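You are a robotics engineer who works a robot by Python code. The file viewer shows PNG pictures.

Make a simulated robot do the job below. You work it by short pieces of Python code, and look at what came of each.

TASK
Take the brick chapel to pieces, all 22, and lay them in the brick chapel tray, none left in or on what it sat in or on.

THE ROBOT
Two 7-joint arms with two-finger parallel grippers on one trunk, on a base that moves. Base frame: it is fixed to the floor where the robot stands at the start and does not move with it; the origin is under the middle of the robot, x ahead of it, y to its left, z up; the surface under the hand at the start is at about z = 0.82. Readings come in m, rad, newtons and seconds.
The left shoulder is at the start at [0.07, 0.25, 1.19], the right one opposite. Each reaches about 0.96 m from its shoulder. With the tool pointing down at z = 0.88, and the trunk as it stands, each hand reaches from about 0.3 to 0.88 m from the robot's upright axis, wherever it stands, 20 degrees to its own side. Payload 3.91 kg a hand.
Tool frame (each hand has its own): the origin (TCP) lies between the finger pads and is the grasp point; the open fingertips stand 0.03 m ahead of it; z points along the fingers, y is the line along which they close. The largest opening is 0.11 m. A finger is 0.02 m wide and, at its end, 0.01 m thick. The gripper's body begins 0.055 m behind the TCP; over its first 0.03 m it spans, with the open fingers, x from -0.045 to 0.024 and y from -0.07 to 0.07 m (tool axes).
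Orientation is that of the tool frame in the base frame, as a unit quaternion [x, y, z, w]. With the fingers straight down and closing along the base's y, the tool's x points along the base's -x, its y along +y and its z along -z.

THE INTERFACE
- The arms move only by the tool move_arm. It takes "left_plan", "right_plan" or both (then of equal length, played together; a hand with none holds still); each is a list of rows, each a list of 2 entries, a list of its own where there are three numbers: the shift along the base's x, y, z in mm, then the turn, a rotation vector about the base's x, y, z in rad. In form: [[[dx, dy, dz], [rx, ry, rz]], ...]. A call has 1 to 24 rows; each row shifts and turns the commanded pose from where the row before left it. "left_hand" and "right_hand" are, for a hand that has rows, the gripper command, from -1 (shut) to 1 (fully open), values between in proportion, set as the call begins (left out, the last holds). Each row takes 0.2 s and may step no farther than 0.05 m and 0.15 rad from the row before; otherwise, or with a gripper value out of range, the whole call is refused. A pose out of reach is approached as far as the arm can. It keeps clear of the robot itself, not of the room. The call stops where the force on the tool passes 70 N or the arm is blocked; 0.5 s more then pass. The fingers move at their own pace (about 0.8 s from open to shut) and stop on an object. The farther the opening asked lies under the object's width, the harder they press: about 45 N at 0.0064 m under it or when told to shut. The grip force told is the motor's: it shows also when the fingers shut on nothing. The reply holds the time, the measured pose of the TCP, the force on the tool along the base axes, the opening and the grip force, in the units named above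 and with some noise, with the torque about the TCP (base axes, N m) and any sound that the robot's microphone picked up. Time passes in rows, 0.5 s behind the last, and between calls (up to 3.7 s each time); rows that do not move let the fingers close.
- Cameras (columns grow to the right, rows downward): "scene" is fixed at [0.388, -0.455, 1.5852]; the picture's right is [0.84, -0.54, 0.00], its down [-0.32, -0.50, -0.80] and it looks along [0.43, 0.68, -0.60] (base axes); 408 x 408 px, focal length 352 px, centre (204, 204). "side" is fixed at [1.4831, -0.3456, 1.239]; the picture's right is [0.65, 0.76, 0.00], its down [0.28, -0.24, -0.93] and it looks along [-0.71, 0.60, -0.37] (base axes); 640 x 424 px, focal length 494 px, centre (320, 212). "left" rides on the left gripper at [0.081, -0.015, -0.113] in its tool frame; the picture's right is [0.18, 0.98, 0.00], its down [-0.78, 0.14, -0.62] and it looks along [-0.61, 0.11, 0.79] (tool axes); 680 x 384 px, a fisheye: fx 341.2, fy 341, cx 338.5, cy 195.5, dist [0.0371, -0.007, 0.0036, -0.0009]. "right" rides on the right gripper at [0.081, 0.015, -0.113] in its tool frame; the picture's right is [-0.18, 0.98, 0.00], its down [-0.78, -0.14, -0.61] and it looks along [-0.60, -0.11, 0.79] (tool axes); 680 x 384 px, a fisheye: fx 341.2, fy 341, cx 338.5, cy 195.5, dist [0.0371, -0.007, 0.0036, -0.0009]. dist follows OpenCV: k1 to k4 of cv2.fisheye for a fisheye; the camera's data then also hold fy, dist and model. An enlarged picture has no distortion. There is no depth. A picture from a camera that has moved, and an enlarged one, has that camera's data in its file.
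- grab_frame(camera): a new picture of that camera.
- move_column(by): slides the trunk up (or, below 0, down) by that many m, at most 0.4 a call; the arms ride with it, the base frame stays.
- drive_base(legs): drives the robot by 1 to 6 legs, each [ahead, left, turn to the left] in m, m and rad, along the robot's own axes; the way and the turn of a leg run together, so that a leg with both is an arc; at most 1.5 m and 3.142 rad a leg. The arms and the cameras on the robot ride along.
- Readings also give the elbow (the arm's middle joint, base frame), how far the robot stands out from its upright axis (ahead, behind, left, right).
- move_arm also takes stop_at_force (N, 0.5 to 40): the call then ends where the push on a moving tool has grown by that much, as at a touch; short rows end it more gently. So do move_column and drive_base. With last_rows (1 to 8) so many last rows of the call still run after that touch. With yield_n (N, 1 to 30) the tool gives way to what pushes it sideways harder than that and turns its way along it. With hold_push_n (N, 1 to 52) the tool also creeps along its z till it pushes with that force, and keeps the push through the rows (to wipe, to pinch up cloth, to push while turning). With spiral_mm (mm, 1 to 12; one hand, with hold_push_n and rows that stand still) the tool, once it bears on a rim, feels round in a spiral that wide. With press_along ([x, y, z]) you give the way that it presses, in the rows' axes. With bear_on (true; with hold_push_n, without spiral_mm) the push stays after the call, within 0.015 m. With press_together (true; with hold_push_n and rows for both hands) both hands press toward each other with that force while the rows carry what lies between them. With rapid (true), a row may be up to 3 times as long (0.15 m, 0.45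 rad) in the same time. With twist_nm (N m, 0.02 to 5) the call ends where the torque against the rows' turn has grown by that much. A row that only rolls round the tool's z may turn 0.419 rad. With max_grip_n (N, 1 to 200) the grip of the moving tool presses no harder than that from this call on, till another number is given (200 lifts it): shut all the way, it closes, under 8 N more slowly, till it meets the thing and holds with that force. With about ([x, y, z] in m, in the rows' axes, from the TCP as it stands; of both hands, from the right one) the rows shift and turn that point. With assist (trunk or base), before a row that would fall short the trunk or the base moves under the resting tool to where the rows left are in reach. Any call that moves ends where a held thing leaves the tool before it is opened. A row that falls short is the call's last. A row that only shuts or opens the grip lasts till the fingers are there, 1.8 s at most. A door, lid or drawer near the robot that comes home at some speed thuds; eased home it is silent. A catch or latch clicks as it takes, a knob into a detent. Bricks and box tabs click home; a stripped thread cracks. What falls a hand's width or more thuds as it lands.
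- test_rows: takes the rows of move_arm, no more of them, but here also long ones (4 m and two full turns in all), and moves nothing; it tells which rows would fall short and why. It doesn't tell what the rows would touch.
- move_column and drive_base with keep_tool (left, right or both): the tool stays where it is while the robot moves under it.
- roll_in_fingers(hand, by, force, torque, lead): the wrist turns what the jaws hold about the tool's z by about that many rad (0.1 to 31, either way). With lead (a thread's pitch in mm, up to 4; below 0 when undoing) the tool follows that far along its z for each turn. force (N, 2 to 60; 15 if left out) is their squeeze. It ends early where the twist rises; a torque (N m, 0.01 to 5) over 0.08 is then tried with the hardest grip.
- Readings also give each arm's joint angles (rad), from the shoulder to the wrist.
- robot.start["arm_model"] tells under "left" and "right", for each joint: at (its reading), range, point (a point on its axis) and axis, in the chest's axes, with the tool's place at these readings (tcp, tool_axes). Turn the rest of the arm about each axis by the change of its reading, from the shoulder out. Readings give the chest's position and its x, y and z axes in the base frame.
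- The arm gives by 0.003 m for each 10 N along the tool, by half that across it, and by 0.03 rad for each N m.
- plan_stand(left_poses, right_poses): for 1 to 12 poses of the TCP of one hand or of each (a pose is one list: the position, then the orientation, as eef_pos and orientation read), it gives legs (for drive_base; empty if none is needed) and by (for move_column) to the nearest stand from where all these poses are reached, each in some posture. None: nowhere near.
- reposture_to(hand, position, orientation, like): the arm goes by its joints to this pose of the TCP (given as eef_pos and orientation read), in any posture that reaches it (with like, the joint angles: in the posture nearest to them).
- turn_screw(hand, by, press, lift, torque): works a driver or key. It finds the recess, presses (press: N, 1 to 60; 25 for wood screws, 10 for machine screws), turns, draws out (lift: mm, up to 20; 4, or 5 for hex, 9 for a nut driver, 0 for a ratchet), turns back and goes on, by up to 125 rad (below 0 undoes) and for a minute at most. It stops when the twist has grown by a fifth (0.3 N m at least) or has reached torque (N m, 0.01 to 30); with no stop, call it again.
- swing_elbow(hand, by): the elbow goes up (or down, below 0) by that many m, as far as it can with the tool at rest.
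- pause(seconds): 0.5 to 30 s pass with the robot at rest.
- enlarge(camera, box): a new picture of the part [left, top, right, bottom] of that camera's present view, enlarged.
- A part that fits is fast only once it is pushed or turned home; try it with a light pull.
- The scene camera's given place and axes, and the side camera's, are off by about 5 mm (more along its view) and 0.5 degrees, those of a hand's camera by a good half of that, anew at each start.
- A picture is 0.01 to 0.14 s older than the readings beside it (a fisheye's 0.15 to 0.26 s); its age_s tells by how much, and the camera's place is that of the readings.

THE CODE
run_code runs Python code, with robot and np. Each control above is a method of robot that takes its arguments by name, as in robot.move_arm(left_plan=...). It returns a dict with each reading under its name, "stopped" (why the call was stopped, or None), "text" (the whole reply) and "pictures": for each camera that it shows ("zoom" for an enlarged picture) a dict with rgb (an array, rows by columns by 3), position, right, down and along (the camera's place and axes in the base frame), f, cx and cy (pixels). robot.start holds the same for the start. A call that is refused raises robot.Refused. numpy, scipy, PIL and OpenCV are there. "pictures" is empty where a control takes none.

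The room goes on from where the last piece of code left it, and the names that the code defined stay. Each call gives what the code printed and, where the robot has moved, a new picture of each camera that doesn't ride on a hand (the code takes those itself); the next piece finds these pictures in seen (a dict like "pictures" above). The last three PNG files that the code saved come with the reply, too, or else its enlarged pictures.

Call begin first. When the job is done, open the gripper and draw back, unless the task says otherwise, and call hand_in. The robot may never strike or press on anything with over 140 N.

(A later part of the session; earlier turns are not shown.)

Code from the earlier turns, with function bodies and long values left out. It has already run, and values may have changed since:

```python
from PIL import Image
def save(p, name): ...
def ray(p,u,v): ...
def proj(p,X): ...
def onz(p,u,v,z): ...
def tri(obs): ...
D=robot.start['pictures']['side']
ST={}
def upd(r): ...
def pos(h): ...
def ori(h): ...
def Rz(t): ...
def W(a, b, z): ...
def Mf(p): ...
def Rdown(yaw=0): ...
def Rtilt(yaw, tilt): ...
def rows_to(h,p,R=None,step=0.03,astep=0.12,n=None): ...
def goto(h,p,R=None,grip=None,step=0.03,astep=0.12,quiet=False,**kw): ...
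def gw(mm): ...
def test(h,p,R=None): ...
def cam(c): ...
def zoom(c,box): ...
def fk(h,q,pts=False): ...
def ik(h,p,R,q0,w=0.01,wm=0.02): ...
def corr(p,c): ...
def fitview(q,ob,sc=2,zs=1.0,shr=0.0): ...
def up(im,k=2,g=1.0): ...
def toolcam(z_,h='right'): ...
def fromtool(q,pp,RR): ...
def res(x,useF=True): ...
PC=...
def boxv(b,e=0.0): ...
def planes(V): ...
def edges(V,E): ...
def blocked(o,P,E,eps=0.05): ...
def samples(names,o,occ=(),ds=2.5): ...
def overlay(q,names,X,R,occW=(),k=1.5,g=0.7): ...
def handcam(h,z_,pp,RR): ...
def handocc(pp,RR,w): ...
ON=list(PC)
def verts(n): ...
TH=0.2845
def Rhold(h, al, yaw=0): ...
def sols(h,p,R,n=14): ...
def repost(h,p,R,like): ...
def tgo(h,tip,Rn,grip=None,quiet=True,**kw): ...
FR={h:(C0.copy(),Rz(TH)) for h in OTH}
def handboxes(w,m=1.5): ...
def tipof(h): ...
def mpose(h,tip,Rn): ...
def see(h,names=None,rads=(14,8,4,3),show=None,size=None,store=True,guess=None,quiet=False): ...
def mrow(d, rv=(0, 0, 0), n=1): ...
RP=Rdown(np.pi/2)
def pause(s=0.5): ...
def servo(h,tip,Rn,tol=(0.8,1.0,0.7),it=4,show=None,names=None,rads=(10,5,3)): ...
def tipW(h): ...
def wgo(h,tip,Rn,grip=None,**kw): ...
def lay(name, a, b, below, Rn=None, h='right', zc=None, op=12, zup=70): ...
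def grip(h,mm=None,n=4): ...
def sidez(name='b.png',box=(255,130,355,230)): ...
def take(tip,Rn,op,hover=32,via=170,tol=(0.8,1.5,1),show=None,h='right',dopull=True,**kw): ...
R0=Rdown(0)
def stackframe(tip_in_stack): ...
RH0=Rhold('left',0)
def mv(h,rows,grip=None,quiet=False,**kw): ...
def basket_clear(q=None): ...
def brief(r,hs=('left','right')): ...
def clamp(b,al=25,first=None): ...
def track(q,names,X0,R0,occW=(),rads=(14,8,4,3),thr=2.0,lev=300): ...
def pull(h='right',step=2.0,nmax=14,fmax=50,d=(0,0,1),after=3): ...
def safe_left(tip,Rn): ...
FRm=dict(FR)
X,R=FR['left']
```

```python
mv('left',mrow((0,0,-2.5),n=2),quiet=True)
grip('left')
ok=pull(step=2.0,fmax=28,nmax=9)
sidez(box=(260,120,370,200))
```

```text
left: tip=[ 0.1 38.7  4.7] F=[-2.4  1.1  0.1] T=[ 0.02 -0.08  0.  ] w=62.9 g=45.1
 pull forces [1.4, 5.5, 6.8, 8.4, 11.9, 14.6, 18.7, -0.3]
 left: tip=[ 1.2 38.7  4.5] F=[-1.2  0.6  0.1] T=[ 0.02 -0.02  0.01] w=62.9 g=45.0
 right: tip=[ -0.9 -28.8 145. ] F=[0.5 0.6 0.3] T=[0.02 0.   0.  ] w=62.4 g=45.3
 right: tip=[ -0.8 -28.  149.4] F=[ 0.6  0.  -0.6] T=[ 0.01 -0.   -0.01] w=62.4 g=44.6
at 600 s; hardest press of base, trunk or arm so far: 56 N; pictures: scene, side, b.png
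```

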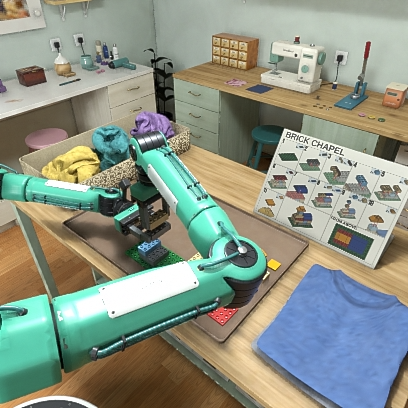

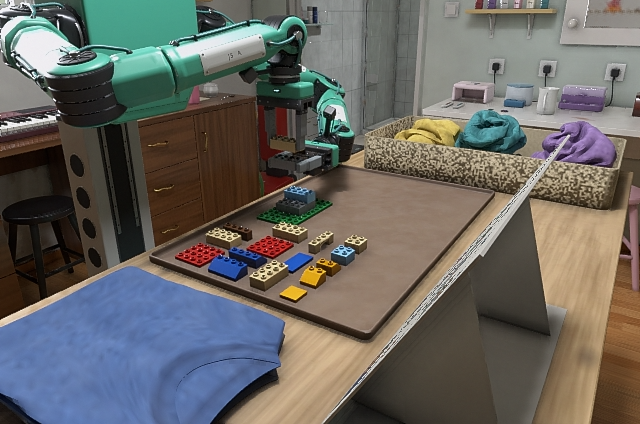

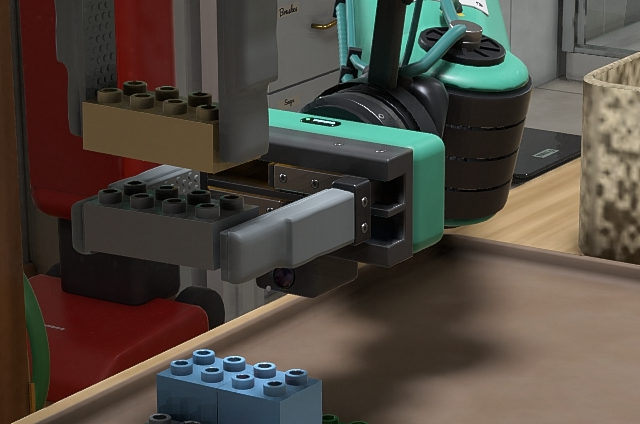

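```python
mv('right',mrow((0,-30,10),n=2),quiet=True)
lay('tanA',-18,-139,5.0)
wgo('right',(-10,-120,170),Rdown(0.8),gw(50))
FR['right']=FR['left']
tgo('right',(0,48,45),R0); pause()
see('right',names=['greyX'],rads=(18,10,6,3),show='a.png',size=220)
```

```text
lay tanA: tip [ -17.1 -138.5   -0.4] expected z -1.4 w 62.4 touch True []
 see right: model at [  0.8 -82.4 103.6] rot [ 0.001 -0.003 -0.   ] tip [-3.8 45.7 46.2] {'n': 92, 'good': 88, 'inl': 77, 'med': 0.47}
at 613 s; hardest press of base, trunk or arm so far: 56 N; pictures: scene, side, a.png
```

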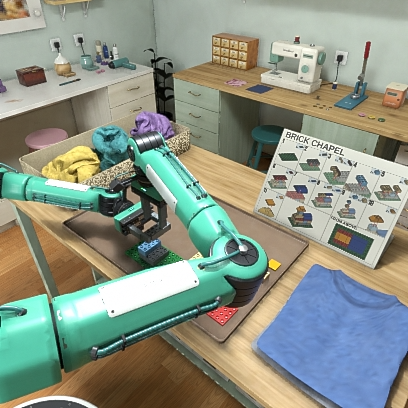

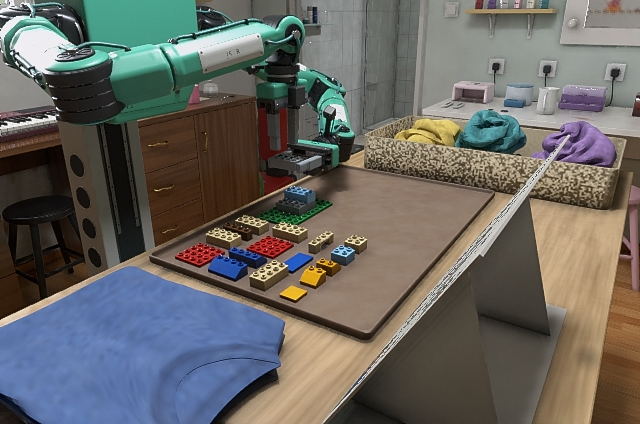

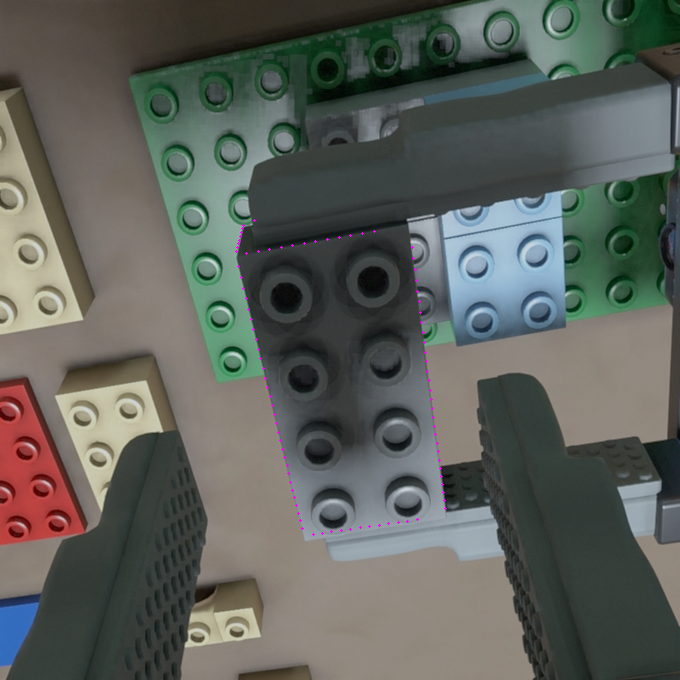

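```python
r=tgo('right',(0,48,6),R0,stop_at_force=4); assert not r['stopped']; pause()
t,inf=see('right',names=['greyX'],rads=(10,6,3),size=220)
if 1<abs(t[1]-48)<6: mv('right',mrow((0,48-t[1],0)),quiet=True)
r=grip('right')
assert 0.028<ST['right_grip_width']<0.034
grip('left',84)
r=mv('right',mrow((0,0,10))+mrow((0,0,25),n=2)+mrow((0,-40,0),n=2))
FR.update(FRm)
wgo('right',(120,-90,130),Rdown(0.8))
lay('greyX',148,-48,t[2])
sidez(box=(170,170,390,315))
```

```text
see right: model at [ -0.5 -82.7 103.1] rot [-0.005 -0.003  0.   ] tip [ 2.2 49.8  7.4] {'n': 116, 'good': 113, 'inl': 79, 'med': 0.57}
 right: tip=[ 2.4 48.   7.8] F=[-1.2  0.6 -0.1] T=[-0.   -0.04  0.  ] w=30.5 g=45.1
 right: tip=[ 2.3  8.2 41.5] F=[-0.7  0.4 -0.6] T=[ 0.03  0.01 -0.05] w=30.5 g=44.8
 lay greyX: tip [146.2 -47.9   1.5] expected z 1.0 w 30.4 touch True []
at 631 s; hardest press of base, trunk or arm so far: 56 N; pictures: scene, side, b.png
```

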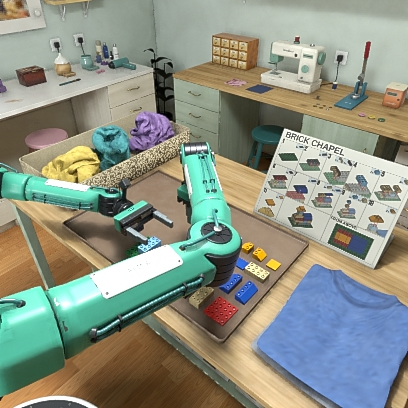

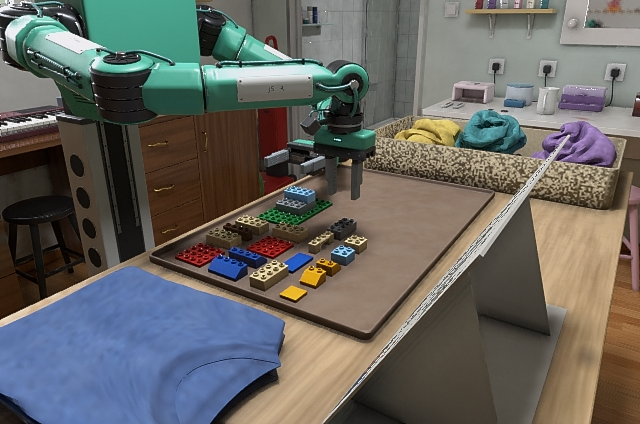

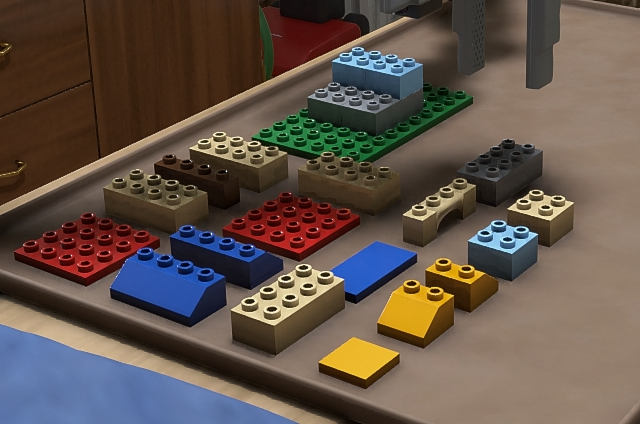

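```python
wgo('right',(130,-120,120),Rdown(0.8))
wgo('left',(0,15,100),Rhold('left',25),gw(108)); print(basket_clear())
tgo('left',(0,28,55),Rhold('left',25)); pause(); see('left',rads=(16,10,5,3))
clamp(28)
print({n:PC[n] for n in ON})
def peel(step=2.0,rot=(0,0,0),nmax=10,fmax=28,h='right'):
    log=[]; fs=[]; popped=False
    for i in range(nmax):
        r=mv(h,mrow((0,0,step),rot),quiet=True); f=-r[h+'_contact_force'][2]; fs.append(f)
        log.append((round(f,1),Rz(-TH).apply(r[h+'_wrist_torque']).round(2).tolist()))
        if 'heard' in r['text'] or r['stopped']: popped='pop' in r['text']; break
        if max(fs)>3 and f<1.3: popped=True; break
        if f>fmax: break
    print(log); brief(r); return popped
take((-17,16,26),R0,46,tol=(1.2,0.8,0.8),hover=36,dopull=False,show='a.png')
ok=peel(rot=(-0.006,0,0))
r=mv('right',mrow((0,0,4),n=2))
sidez(box=(260,150,370,230))
```

```text
137.0
 see left: model at [ 1.1 -8.  -1.8] rot [-0.002 -0.005  0.012] tip [-0.5 27.8 56.3] {'n': 480, 'good': 480, 'inl': 431, 'med': 0.31}
 servo left: tip [ 0.8 28.4 21.6] ea [-0.006 -0.003 -0.001] it 2 model [ 1.2 -7.2 -2.1] rot [-0.003 -0.003  0.013] inl 387/481
 servo left: tip [-0.8 26.9  5.9] ea [-0.002  0.004 -0.001] it 0 model [ 1.2 -6.6 -0.5] rot [-0.001 -0.003  0.012] inl 396/457
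 see left: model at [ 1.6 -6.9 -1.9] rot [-0.003 -0.007  0.016] tip [ 0.3 26.4  4.1] {'n': 460, 'good': 458, 'inl': 382, 'med': 0.46}
basket clear 75.0
 left: tip=[ 0.9 26.4  4.2] F=[-0.5  1.   0.9] T=[ 0.08 -0.08  0.02] w=94.4 g=45.6
{'green': (-48, 48, -80, 80, -6.4, 0), 'greyN': (0, 32, -32, 32, 0, 19.2), 'greyF': (-32, 0, -32, 32, 0, 19.2), 'lbN': (0, 32, 0, 32, 19.2, 38.4), 'lbF': (-32, 0, 0, 32, 19.2, 38.4)}
 servo right: tip [-16.8  15.9  61.1] ea [-0.002  0.002 -0.004] it 1 model [ 1.8 -7.   0.2] rot [-0.005  0.004  0.009] inl 390/421
 servo right: tip [-18.1  16.   26.6] ea [ 0.003  0.005 -0.   ] it 2 model [ 2.  -8.  -0.1] rot [-0.005  0.003  0.008] inl 325/364
 right: tip=[-18.3  16.   27.3] F=[-0.6  0.2 -0.1] T=[-0.01 -0.01 -0.03] w=30.0 g=44.6
[(2.7, [-0.05, 0.03, -0.01]), (5.3, [-0.04, 0.05, -0.02]), (7.6, [-0.05, 0.03, 0.02]), (8.0, [-0.04, 0.03, -0.02])]
 left: tip=[ 1.4 26.8  7.8] F=[0.5 0.6 7.5] T=[-0.28  0.14  0.01] w=94.4 g=45.0
 right: tip=[-17.   17.1  33.1] F=[-0.3 -0.1 -8. ] T=[-0.04  0.03 -0.02] w=30.0 g=45.1
  >> heard: pop
 right: tip=[-16.2  16.9  40.2] F=[-1.3  0.2 -0.2] T=[ 0.03  0.01 -0.01] w=30.0 g=44.8
at 659 s; hardest press of base, trunk or arm so far: 56 N; pictures: scene, side, a.png, b.png
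```

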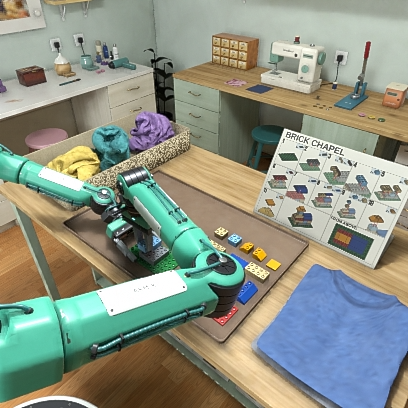

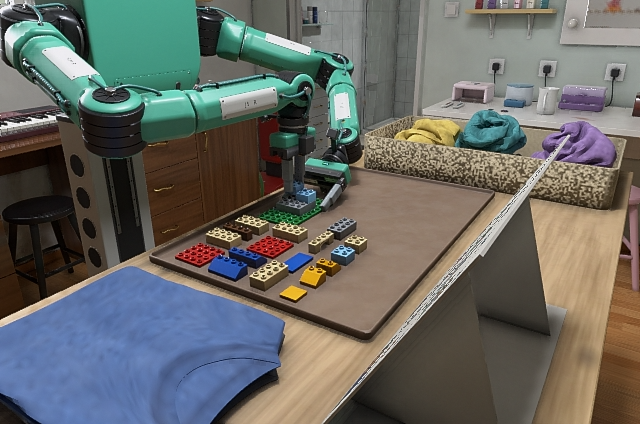

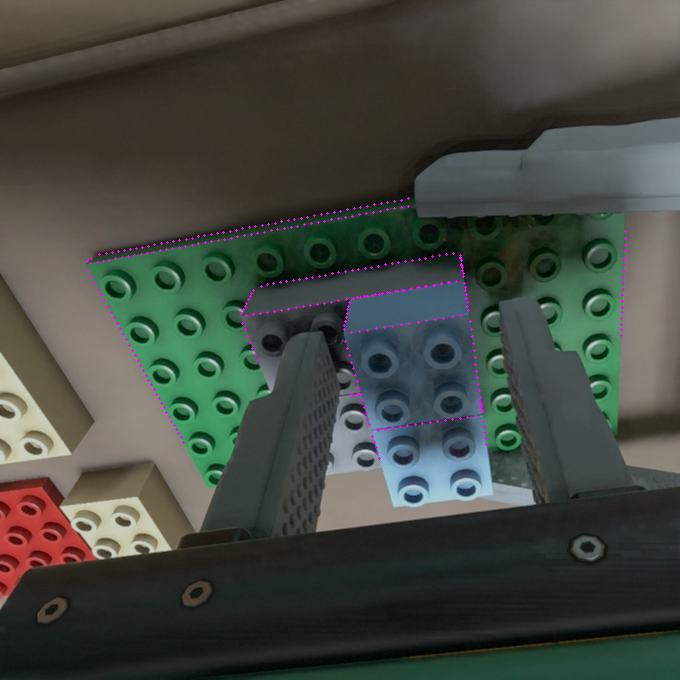

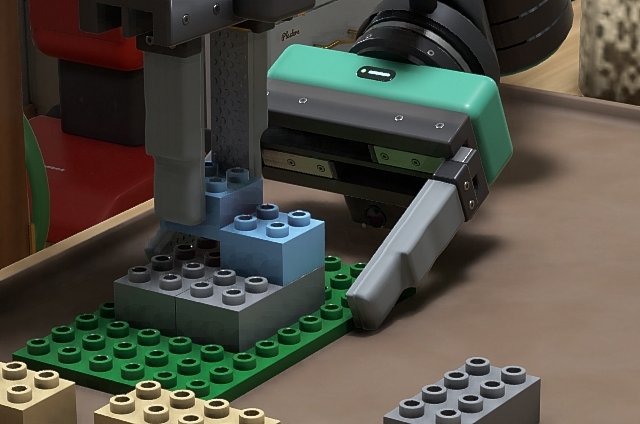

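```python
mv('right',mrow((-2,-6,20),n=2)+mrow((0,-25,20),n=2),quiet=True); ON.remove('lbF')
print(test('right',W(206,-54,30),RP))
lay('lbF',206,-54,7.6)
wgo('right',(110,-70,90),Rdown(0.6))
take((17,16,26),R0,46,tol=(1.2,0.8,0.8),hover=36,dopull=False,show='a.png')
ok=peel(rot=(-0.006,0,0))
r=mv('right',mrow((0,0,4),n=2))
sidez(box=(260,150,370,230))
```

```text
every row is in reach
 lay lbF: tip [203.6 -54.4   1.4] expected z 1.2 w 30.0 touch True []
 servo right: tip [16.6 16.8 62.3] ea [ 0.004 -0.001 -0.003] it 0 model [ 2.9 -8.3  0.3] rot [-0.004  0.004  0.006] inl 443/564
 servo right: tip [17.2 16.2 26.5] ea [-0.     0.002  0.006] it 1 model [ 3.2 -8.4  1.4] rot [-0.006  0.003  0.009] inl 377/472
 right: tip=[16.3 15.6 24.8] F=[-1.  -0.6 -0.3] T=[ 0.09 -0.03  0.  ] w=30.3 g=44.3
[(2.7, [0.01, -0.02, -0.05]), (7.3, [0.07, -0.04, 0.0]), (8.4, [-0.0, -0.12, -0.02]), (11.0, [0.08, -0.18, 0.0]), (0.2, [0.01, -0.0, -0.01])]
 left: tip=[ 0.2 26.9  5.1] F=[-0.4 -0.8 -0.7] T=[-0.05  0.   -0.05] w=94.4 g=45.1
 right: tip=[14.4 13.6 37. ] F=[-0.1 -0.1 -0.2] T=[ 0.01 -0.   -0.01] w=30.3 g=44.8
  >> heard: pop
 right: tip=[13.5 14.7 41. ] F=[-0.3  0.4  0. ] T=[-0.03 -0.01  0.01] w=30.3 g=44.8
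at 684 s; hardest press of base, trunk or arm so far: 56 N; pictures: scene, side, a.png, b.png
```

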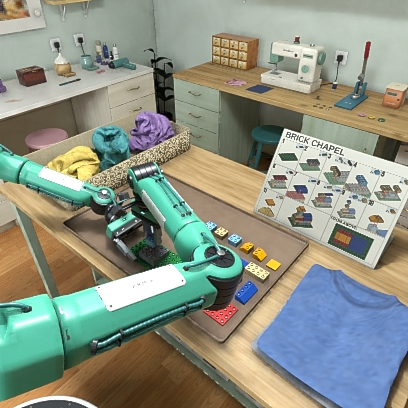

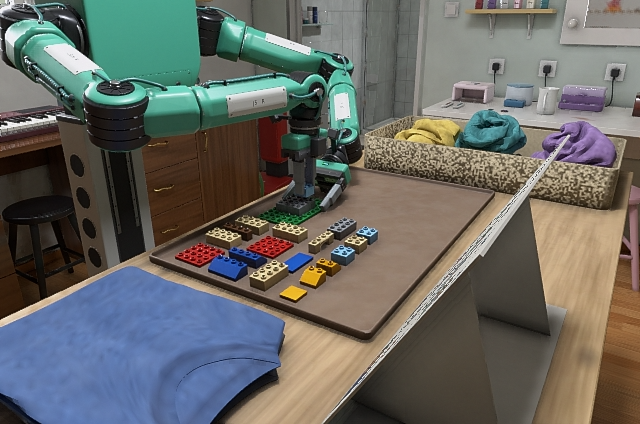

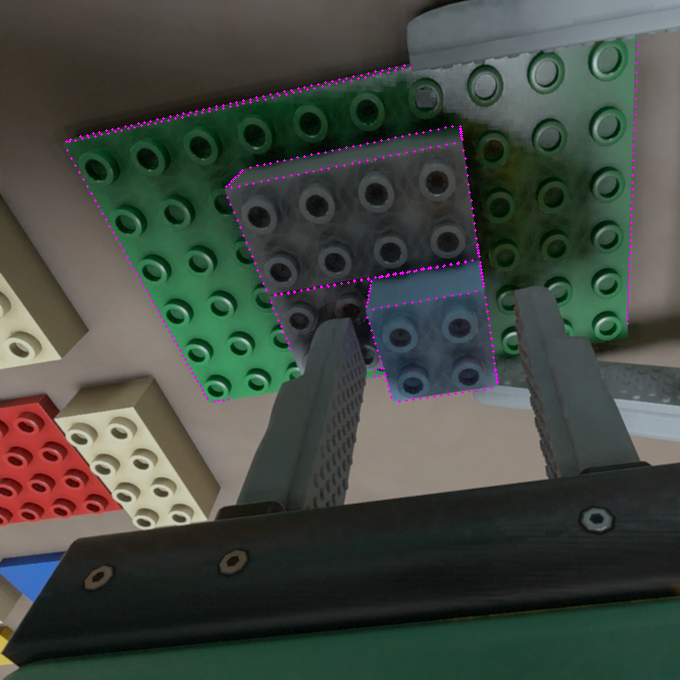

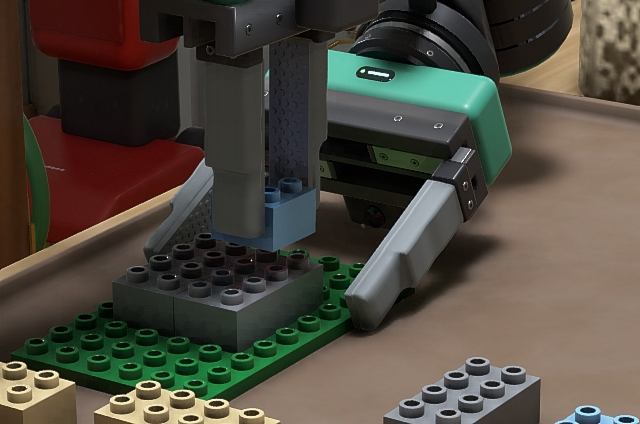

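```python
mv('right',mrow((2,-6,15),n=2)+mrow((0,-25,20),n=2),quiet=True); ON.remove('lbN')
lay('lbN',148,16,6.0)
wgo('right',(130,-60,100),Rdown(0.8))
grip('left',108); mv('left',mrow((0,0,10)),quiet=True)
clamp(12)
take((-17,0,7),R0,78,tol=(1.2,0.8,0.8),hover=36,dopull=False,show='a.png')
ok=peel(step=2.5)
r=mv('right',mrow((0,0,5),n=2))
sidez(box=(260,150,370,230))
```

```text
lay lbN: tip [148.   14.8   1.3] expected z -0.4 w 30.3 touch True []
 servo left: tip [-0.7 13.2 22.4] ea [ 0.002  0.002 -0.001] it 0 model [ 1.4 -7.4 -1.6] rot [-0.    -0.004  0.01 ] inl 313/395
 servo left: tip [ 0.6 11.4  6.3] ea [ 0.003  0.001 -0.001] it 0 model [ 2.6 -8.1 -0.8] rot [-0.001 -0.009  0.011] inl 331/400
 see left: model at [ 2.4 -7.9 -2.3] rot [ 0.003 -0.003  0.01 ] tip [-0.6 11.3  3.8] {'n': 403, 'good': 388, 'inl': 282, 'med': 0.43}
basket clear 82.0
 left: tip=[-0.4 11.5  3.9] F=[1.8 0.1 2.2] T=[-0.22 -0.02 -0.04] w=94.2 g=45.0
 servo right: tip [-16.6   0.4  43.8] ea [-0.     0.002  0.003] it 0 model [ 2.3 -8.   0.3] rot [-0.003  0.003  0.014] inl 318/390
 servo right: tip [-17.9   0.4   6.7] ea [-0.     0.002  0.002] it 0 model [ 2.3 -6.5  0. ] rot [-0.003  0.001  0.013] inl 230/282
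 right: tip=[-17.8   0.2   6.8] F=[-0.4 -0.3 -0.8] T=[ 0.   -0.03  0.01] w=62.2 g=44.7
[(3.9, [0.02, -0.04, 0.04]), (7.8, [-0.15, -0.02, 0.01]), (11.6, [-0.2, 0.01, 0.04]), (14.9, [-0.16, -0.04, 0.02]), (16.6, [-0.12, 0.04, 0.03])]
 left: tip=[-0.2 11.6 11.5] F=[-0.2  2.9 15.3] T=[-0.53  0.26 -0.06] w=94.2 g=45.0
 right: tip=[-17.3  -1.   15.6] F=[  0.2  -2.8 -16.6] T=[-0.12  0.04  0.03] w=62.2 g=45.5
  >> heard: pop
 right: tip=[-17.    0.   26.5] F=[0.5 1.4 5.5] T=[-0.   -0.12  0.04] w=62.2 g=44.6
at 716 s; hardest press of base, trunk or arm so far: 56 N; pictures: scene, side, a.png, b.png
```

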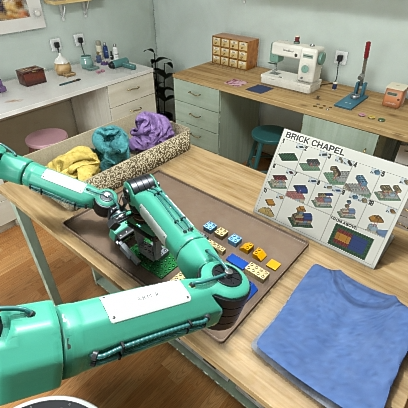

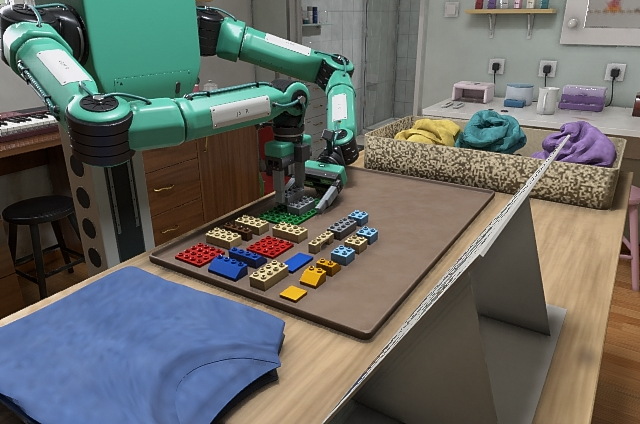

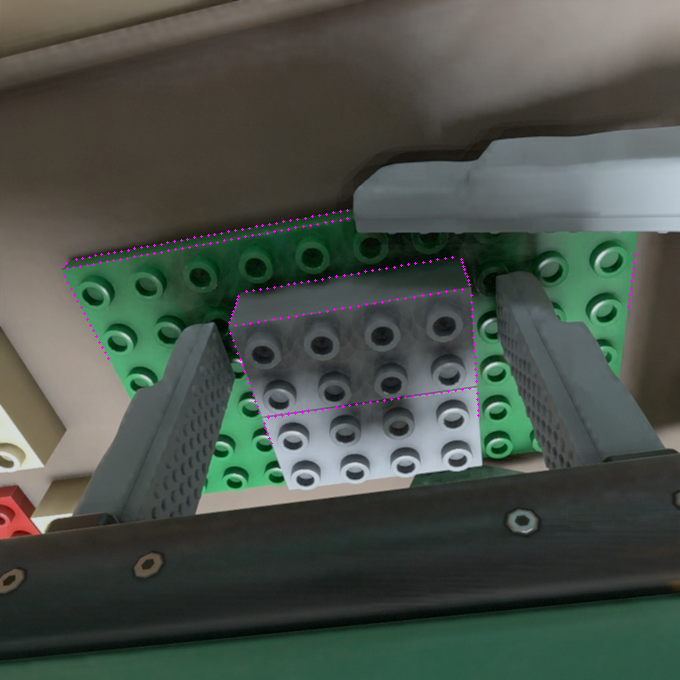

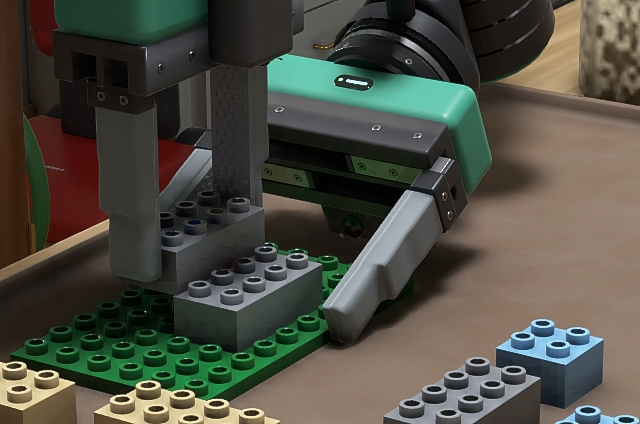

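```python
r=mv('right',mrow((-2,-6,15),n=2)+mrow((0,-25,25),n=2)); ON.remove('greyF')
wgo('right',(140,-30,75),RP)
print(test('right',W(146,66,30),RP))
lay('greyF',146,66,6.8)
wgo('right',(140,-40,80),RP); wgo('right',(70,-45,70),R0)
take((16,0,7),R0,78,tol=(1.2,0.8,0.8),hover=36,dopull=False,show='a.png')
ok=peel(step=2.5)
r=mv('right',mrow((0,0,6),n=2))
sidez(box=(260,150,370,230))
```

```text
right: tip=[-19.6 -31.9  66. ] F=[-0.5  0.9 -0.7] T=[-0.02 -0.01  0.02] w=62.2 g=44.8
every row is in reach
 lay greyF: tip [146.9  63.3  -0.1] expected z 0.4 w 62.2 touch True []
 servo right: tip [16.2  0.4 43. ] ea [-0.003  0.008  0.002] it 1 model [ 0.2 -6.8  0.8] rot [-0.003 -0.002  0.012] inl 281/328
 servo right: tip [16.1  0.6  7. ] ea [0.002 0.    0.001] it 1 model [ 1.5 -7.8 -0.1] rot [-0.005 -0.     0.015] inl 256/288
 right: tip=[16.2  0.4  6.9] F=[ 1.7 -2.2  0.1] T=[ 0.02 -0.03 -0.02] w=62.2 g=44.6
[(2.5, [-0.03, -0.07, -0.02]), (5.9, [-0.09, -0.14, -0.07]), (8.5, [-0.11, -0.14, -0.06]), (11.6, [-0.24, -0.17, -0.06]), (14.4, [-0.25, -0.17, 0.0]), (15.7, [-0.15, -0.2, -0.05]), (-0.1, [0.01, 0.02, 0.01])]
 left: tip=[-1.5 11.5  5.1] F=[-0.2  1.1  1.6] T=[-0.09  0.07 -0.04] w=94.2 g=44.8
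 right: tip=[15.6  0.4 24.5] F=[ 0.9 -0.1  0.1] T=[0.01 0.02 0.01] w=62.2 g=45.1
  >> heard: pop
 right: tip=[16.4  1.  30.3] F=[-0.2 -0.5  0.1] T=[ 0.   -0.02  0.03] w=62.2 g=45.2
at 748 s; hardest press of base, trunk or arm so far: 56 N; pictures: scene, side, a.png, b.png
```

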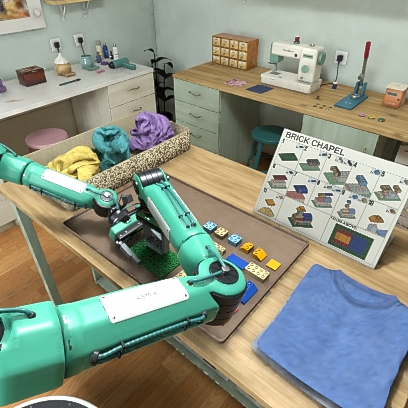

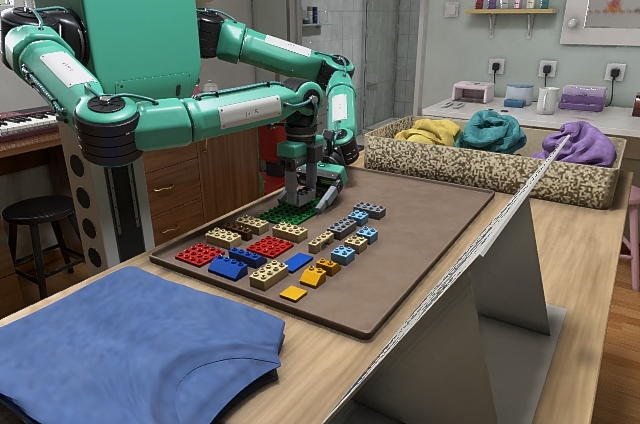

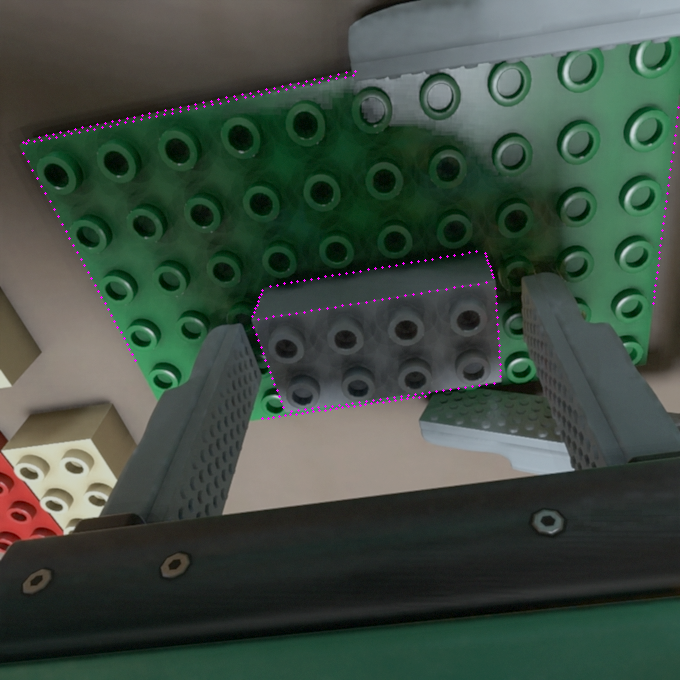

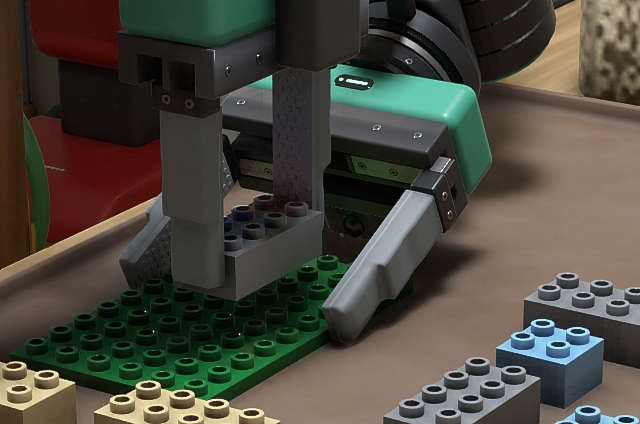

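```python
r=mv('right',mrow((0,-8,15),n=2)+mrow((30,-40,25),n=3),quiet=True); ON.remove('greyN')
grip('left',110)
mv('left',mrow((0,0,35),n=3),quiet=True); print(basket_clear())
wgo('left',(-20,60,110),Rhold('left',38)); print(basket_clear())
wgo('left',(-70,190,230),Rhold('left',60)); print(basket_clear())
lay('greyN',90,-25,6.9,Rn=R0)
wgo('right',(60,-60,200),R0,gw(110))
wgo('right',(-20,-110,230),R0); pause()
save(cam('right'),'a.png')
sidez(box=(160,170,400,320))
```

```text
100.0
186.0
326.0
 lay greyN: tip [ 89.6 -24.    1.8] expected z 0.5 w 62.2 touch True []
at 765 s; hardest press of base, trunk or arm so far: 56 N; pictures: scene, side, a.png, b.png
```

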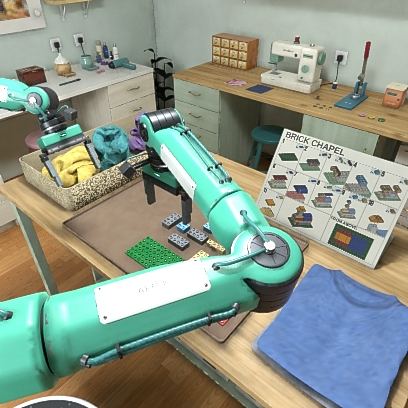

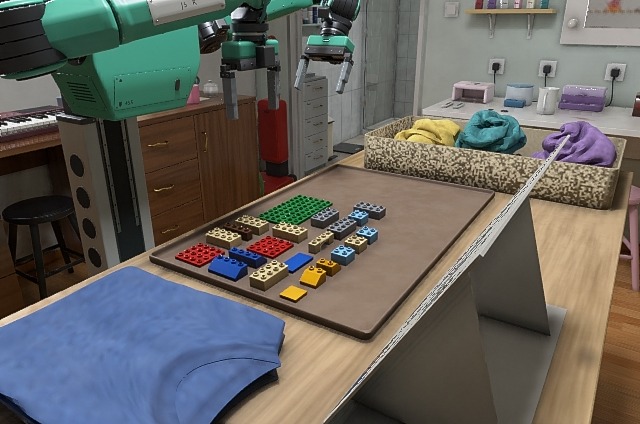

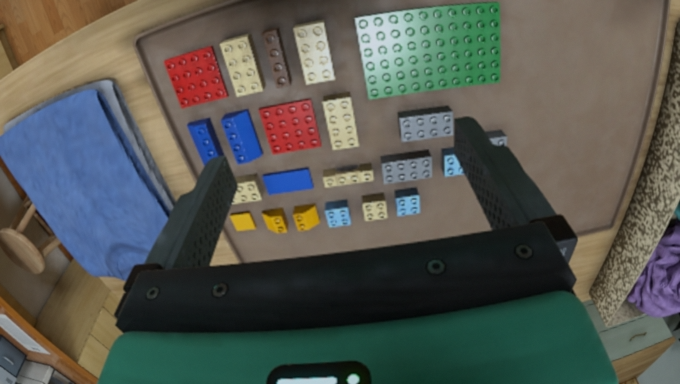

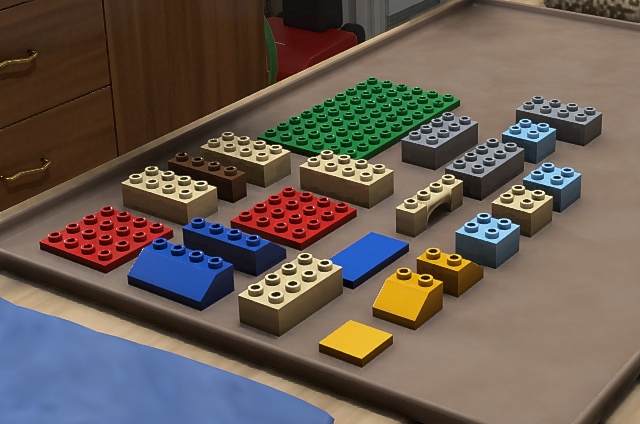

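```python
wgo('right',(-140,-260,320),R0,1); wgo('left',(-140,220,320),Rhold('left',65),1)
r=pause(2.0); brief(r)
d1=cam('side'); s1=cam('scene')
Image.fromarray(np.vstack([D['rgb'],d1['rgb']])).save('a.png')
sidez(box=(160,170,400,320))
```

```text
left: tip=[-137.4  231.7  322.1] F=[-0.9 -1.3  1. ] T=[-0.01  0.01 -0.02] w=110.1 g=0.0
 right: tip=[-146.3 -248.1  324.8] F=[ 0.5 -0.1 -0.1] T=[-0.02 -0.01  0.  ] w=110.1 g=0.1
at 772 s; hardest press of base, trunk or arm so far: 56 N; pictures: scene, side, a.png, b.png
```

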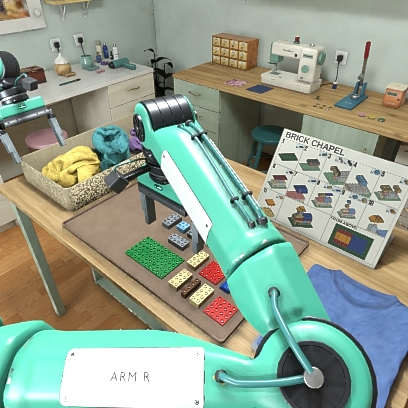

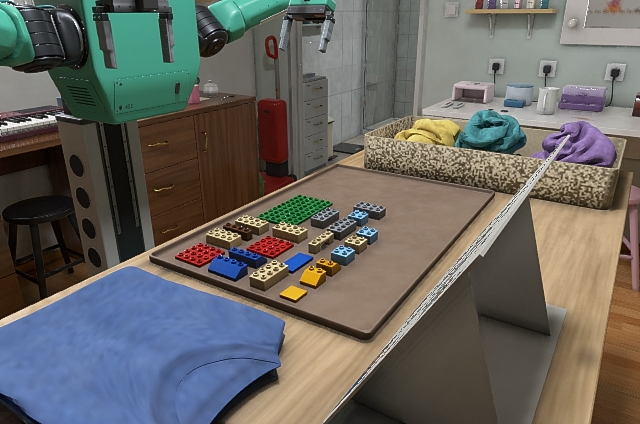

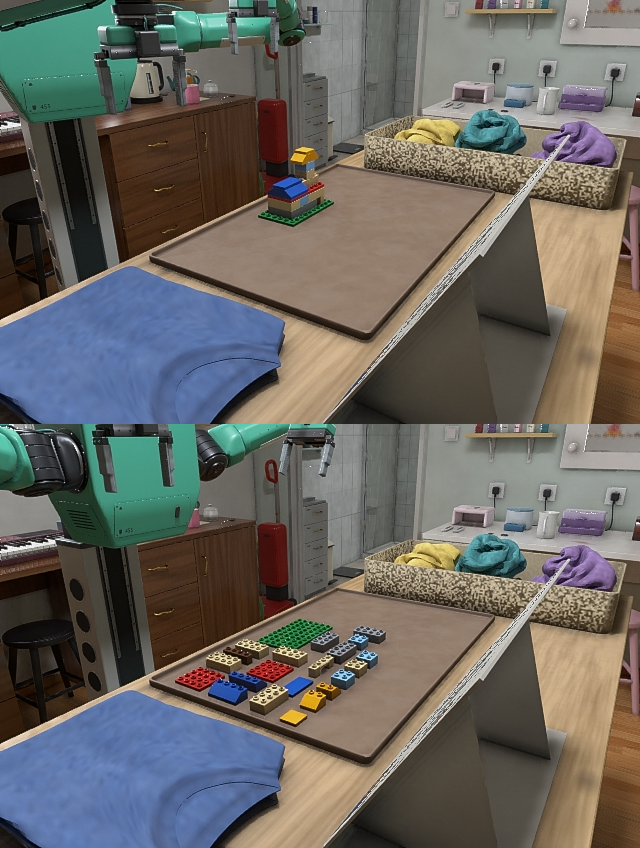

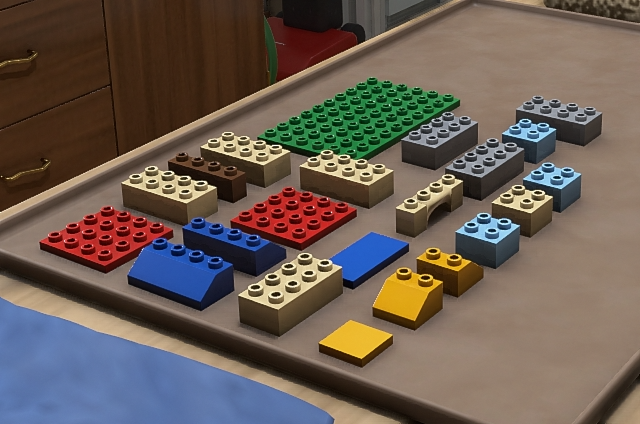

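Request:
hand_in()

```text
Handed in.
```

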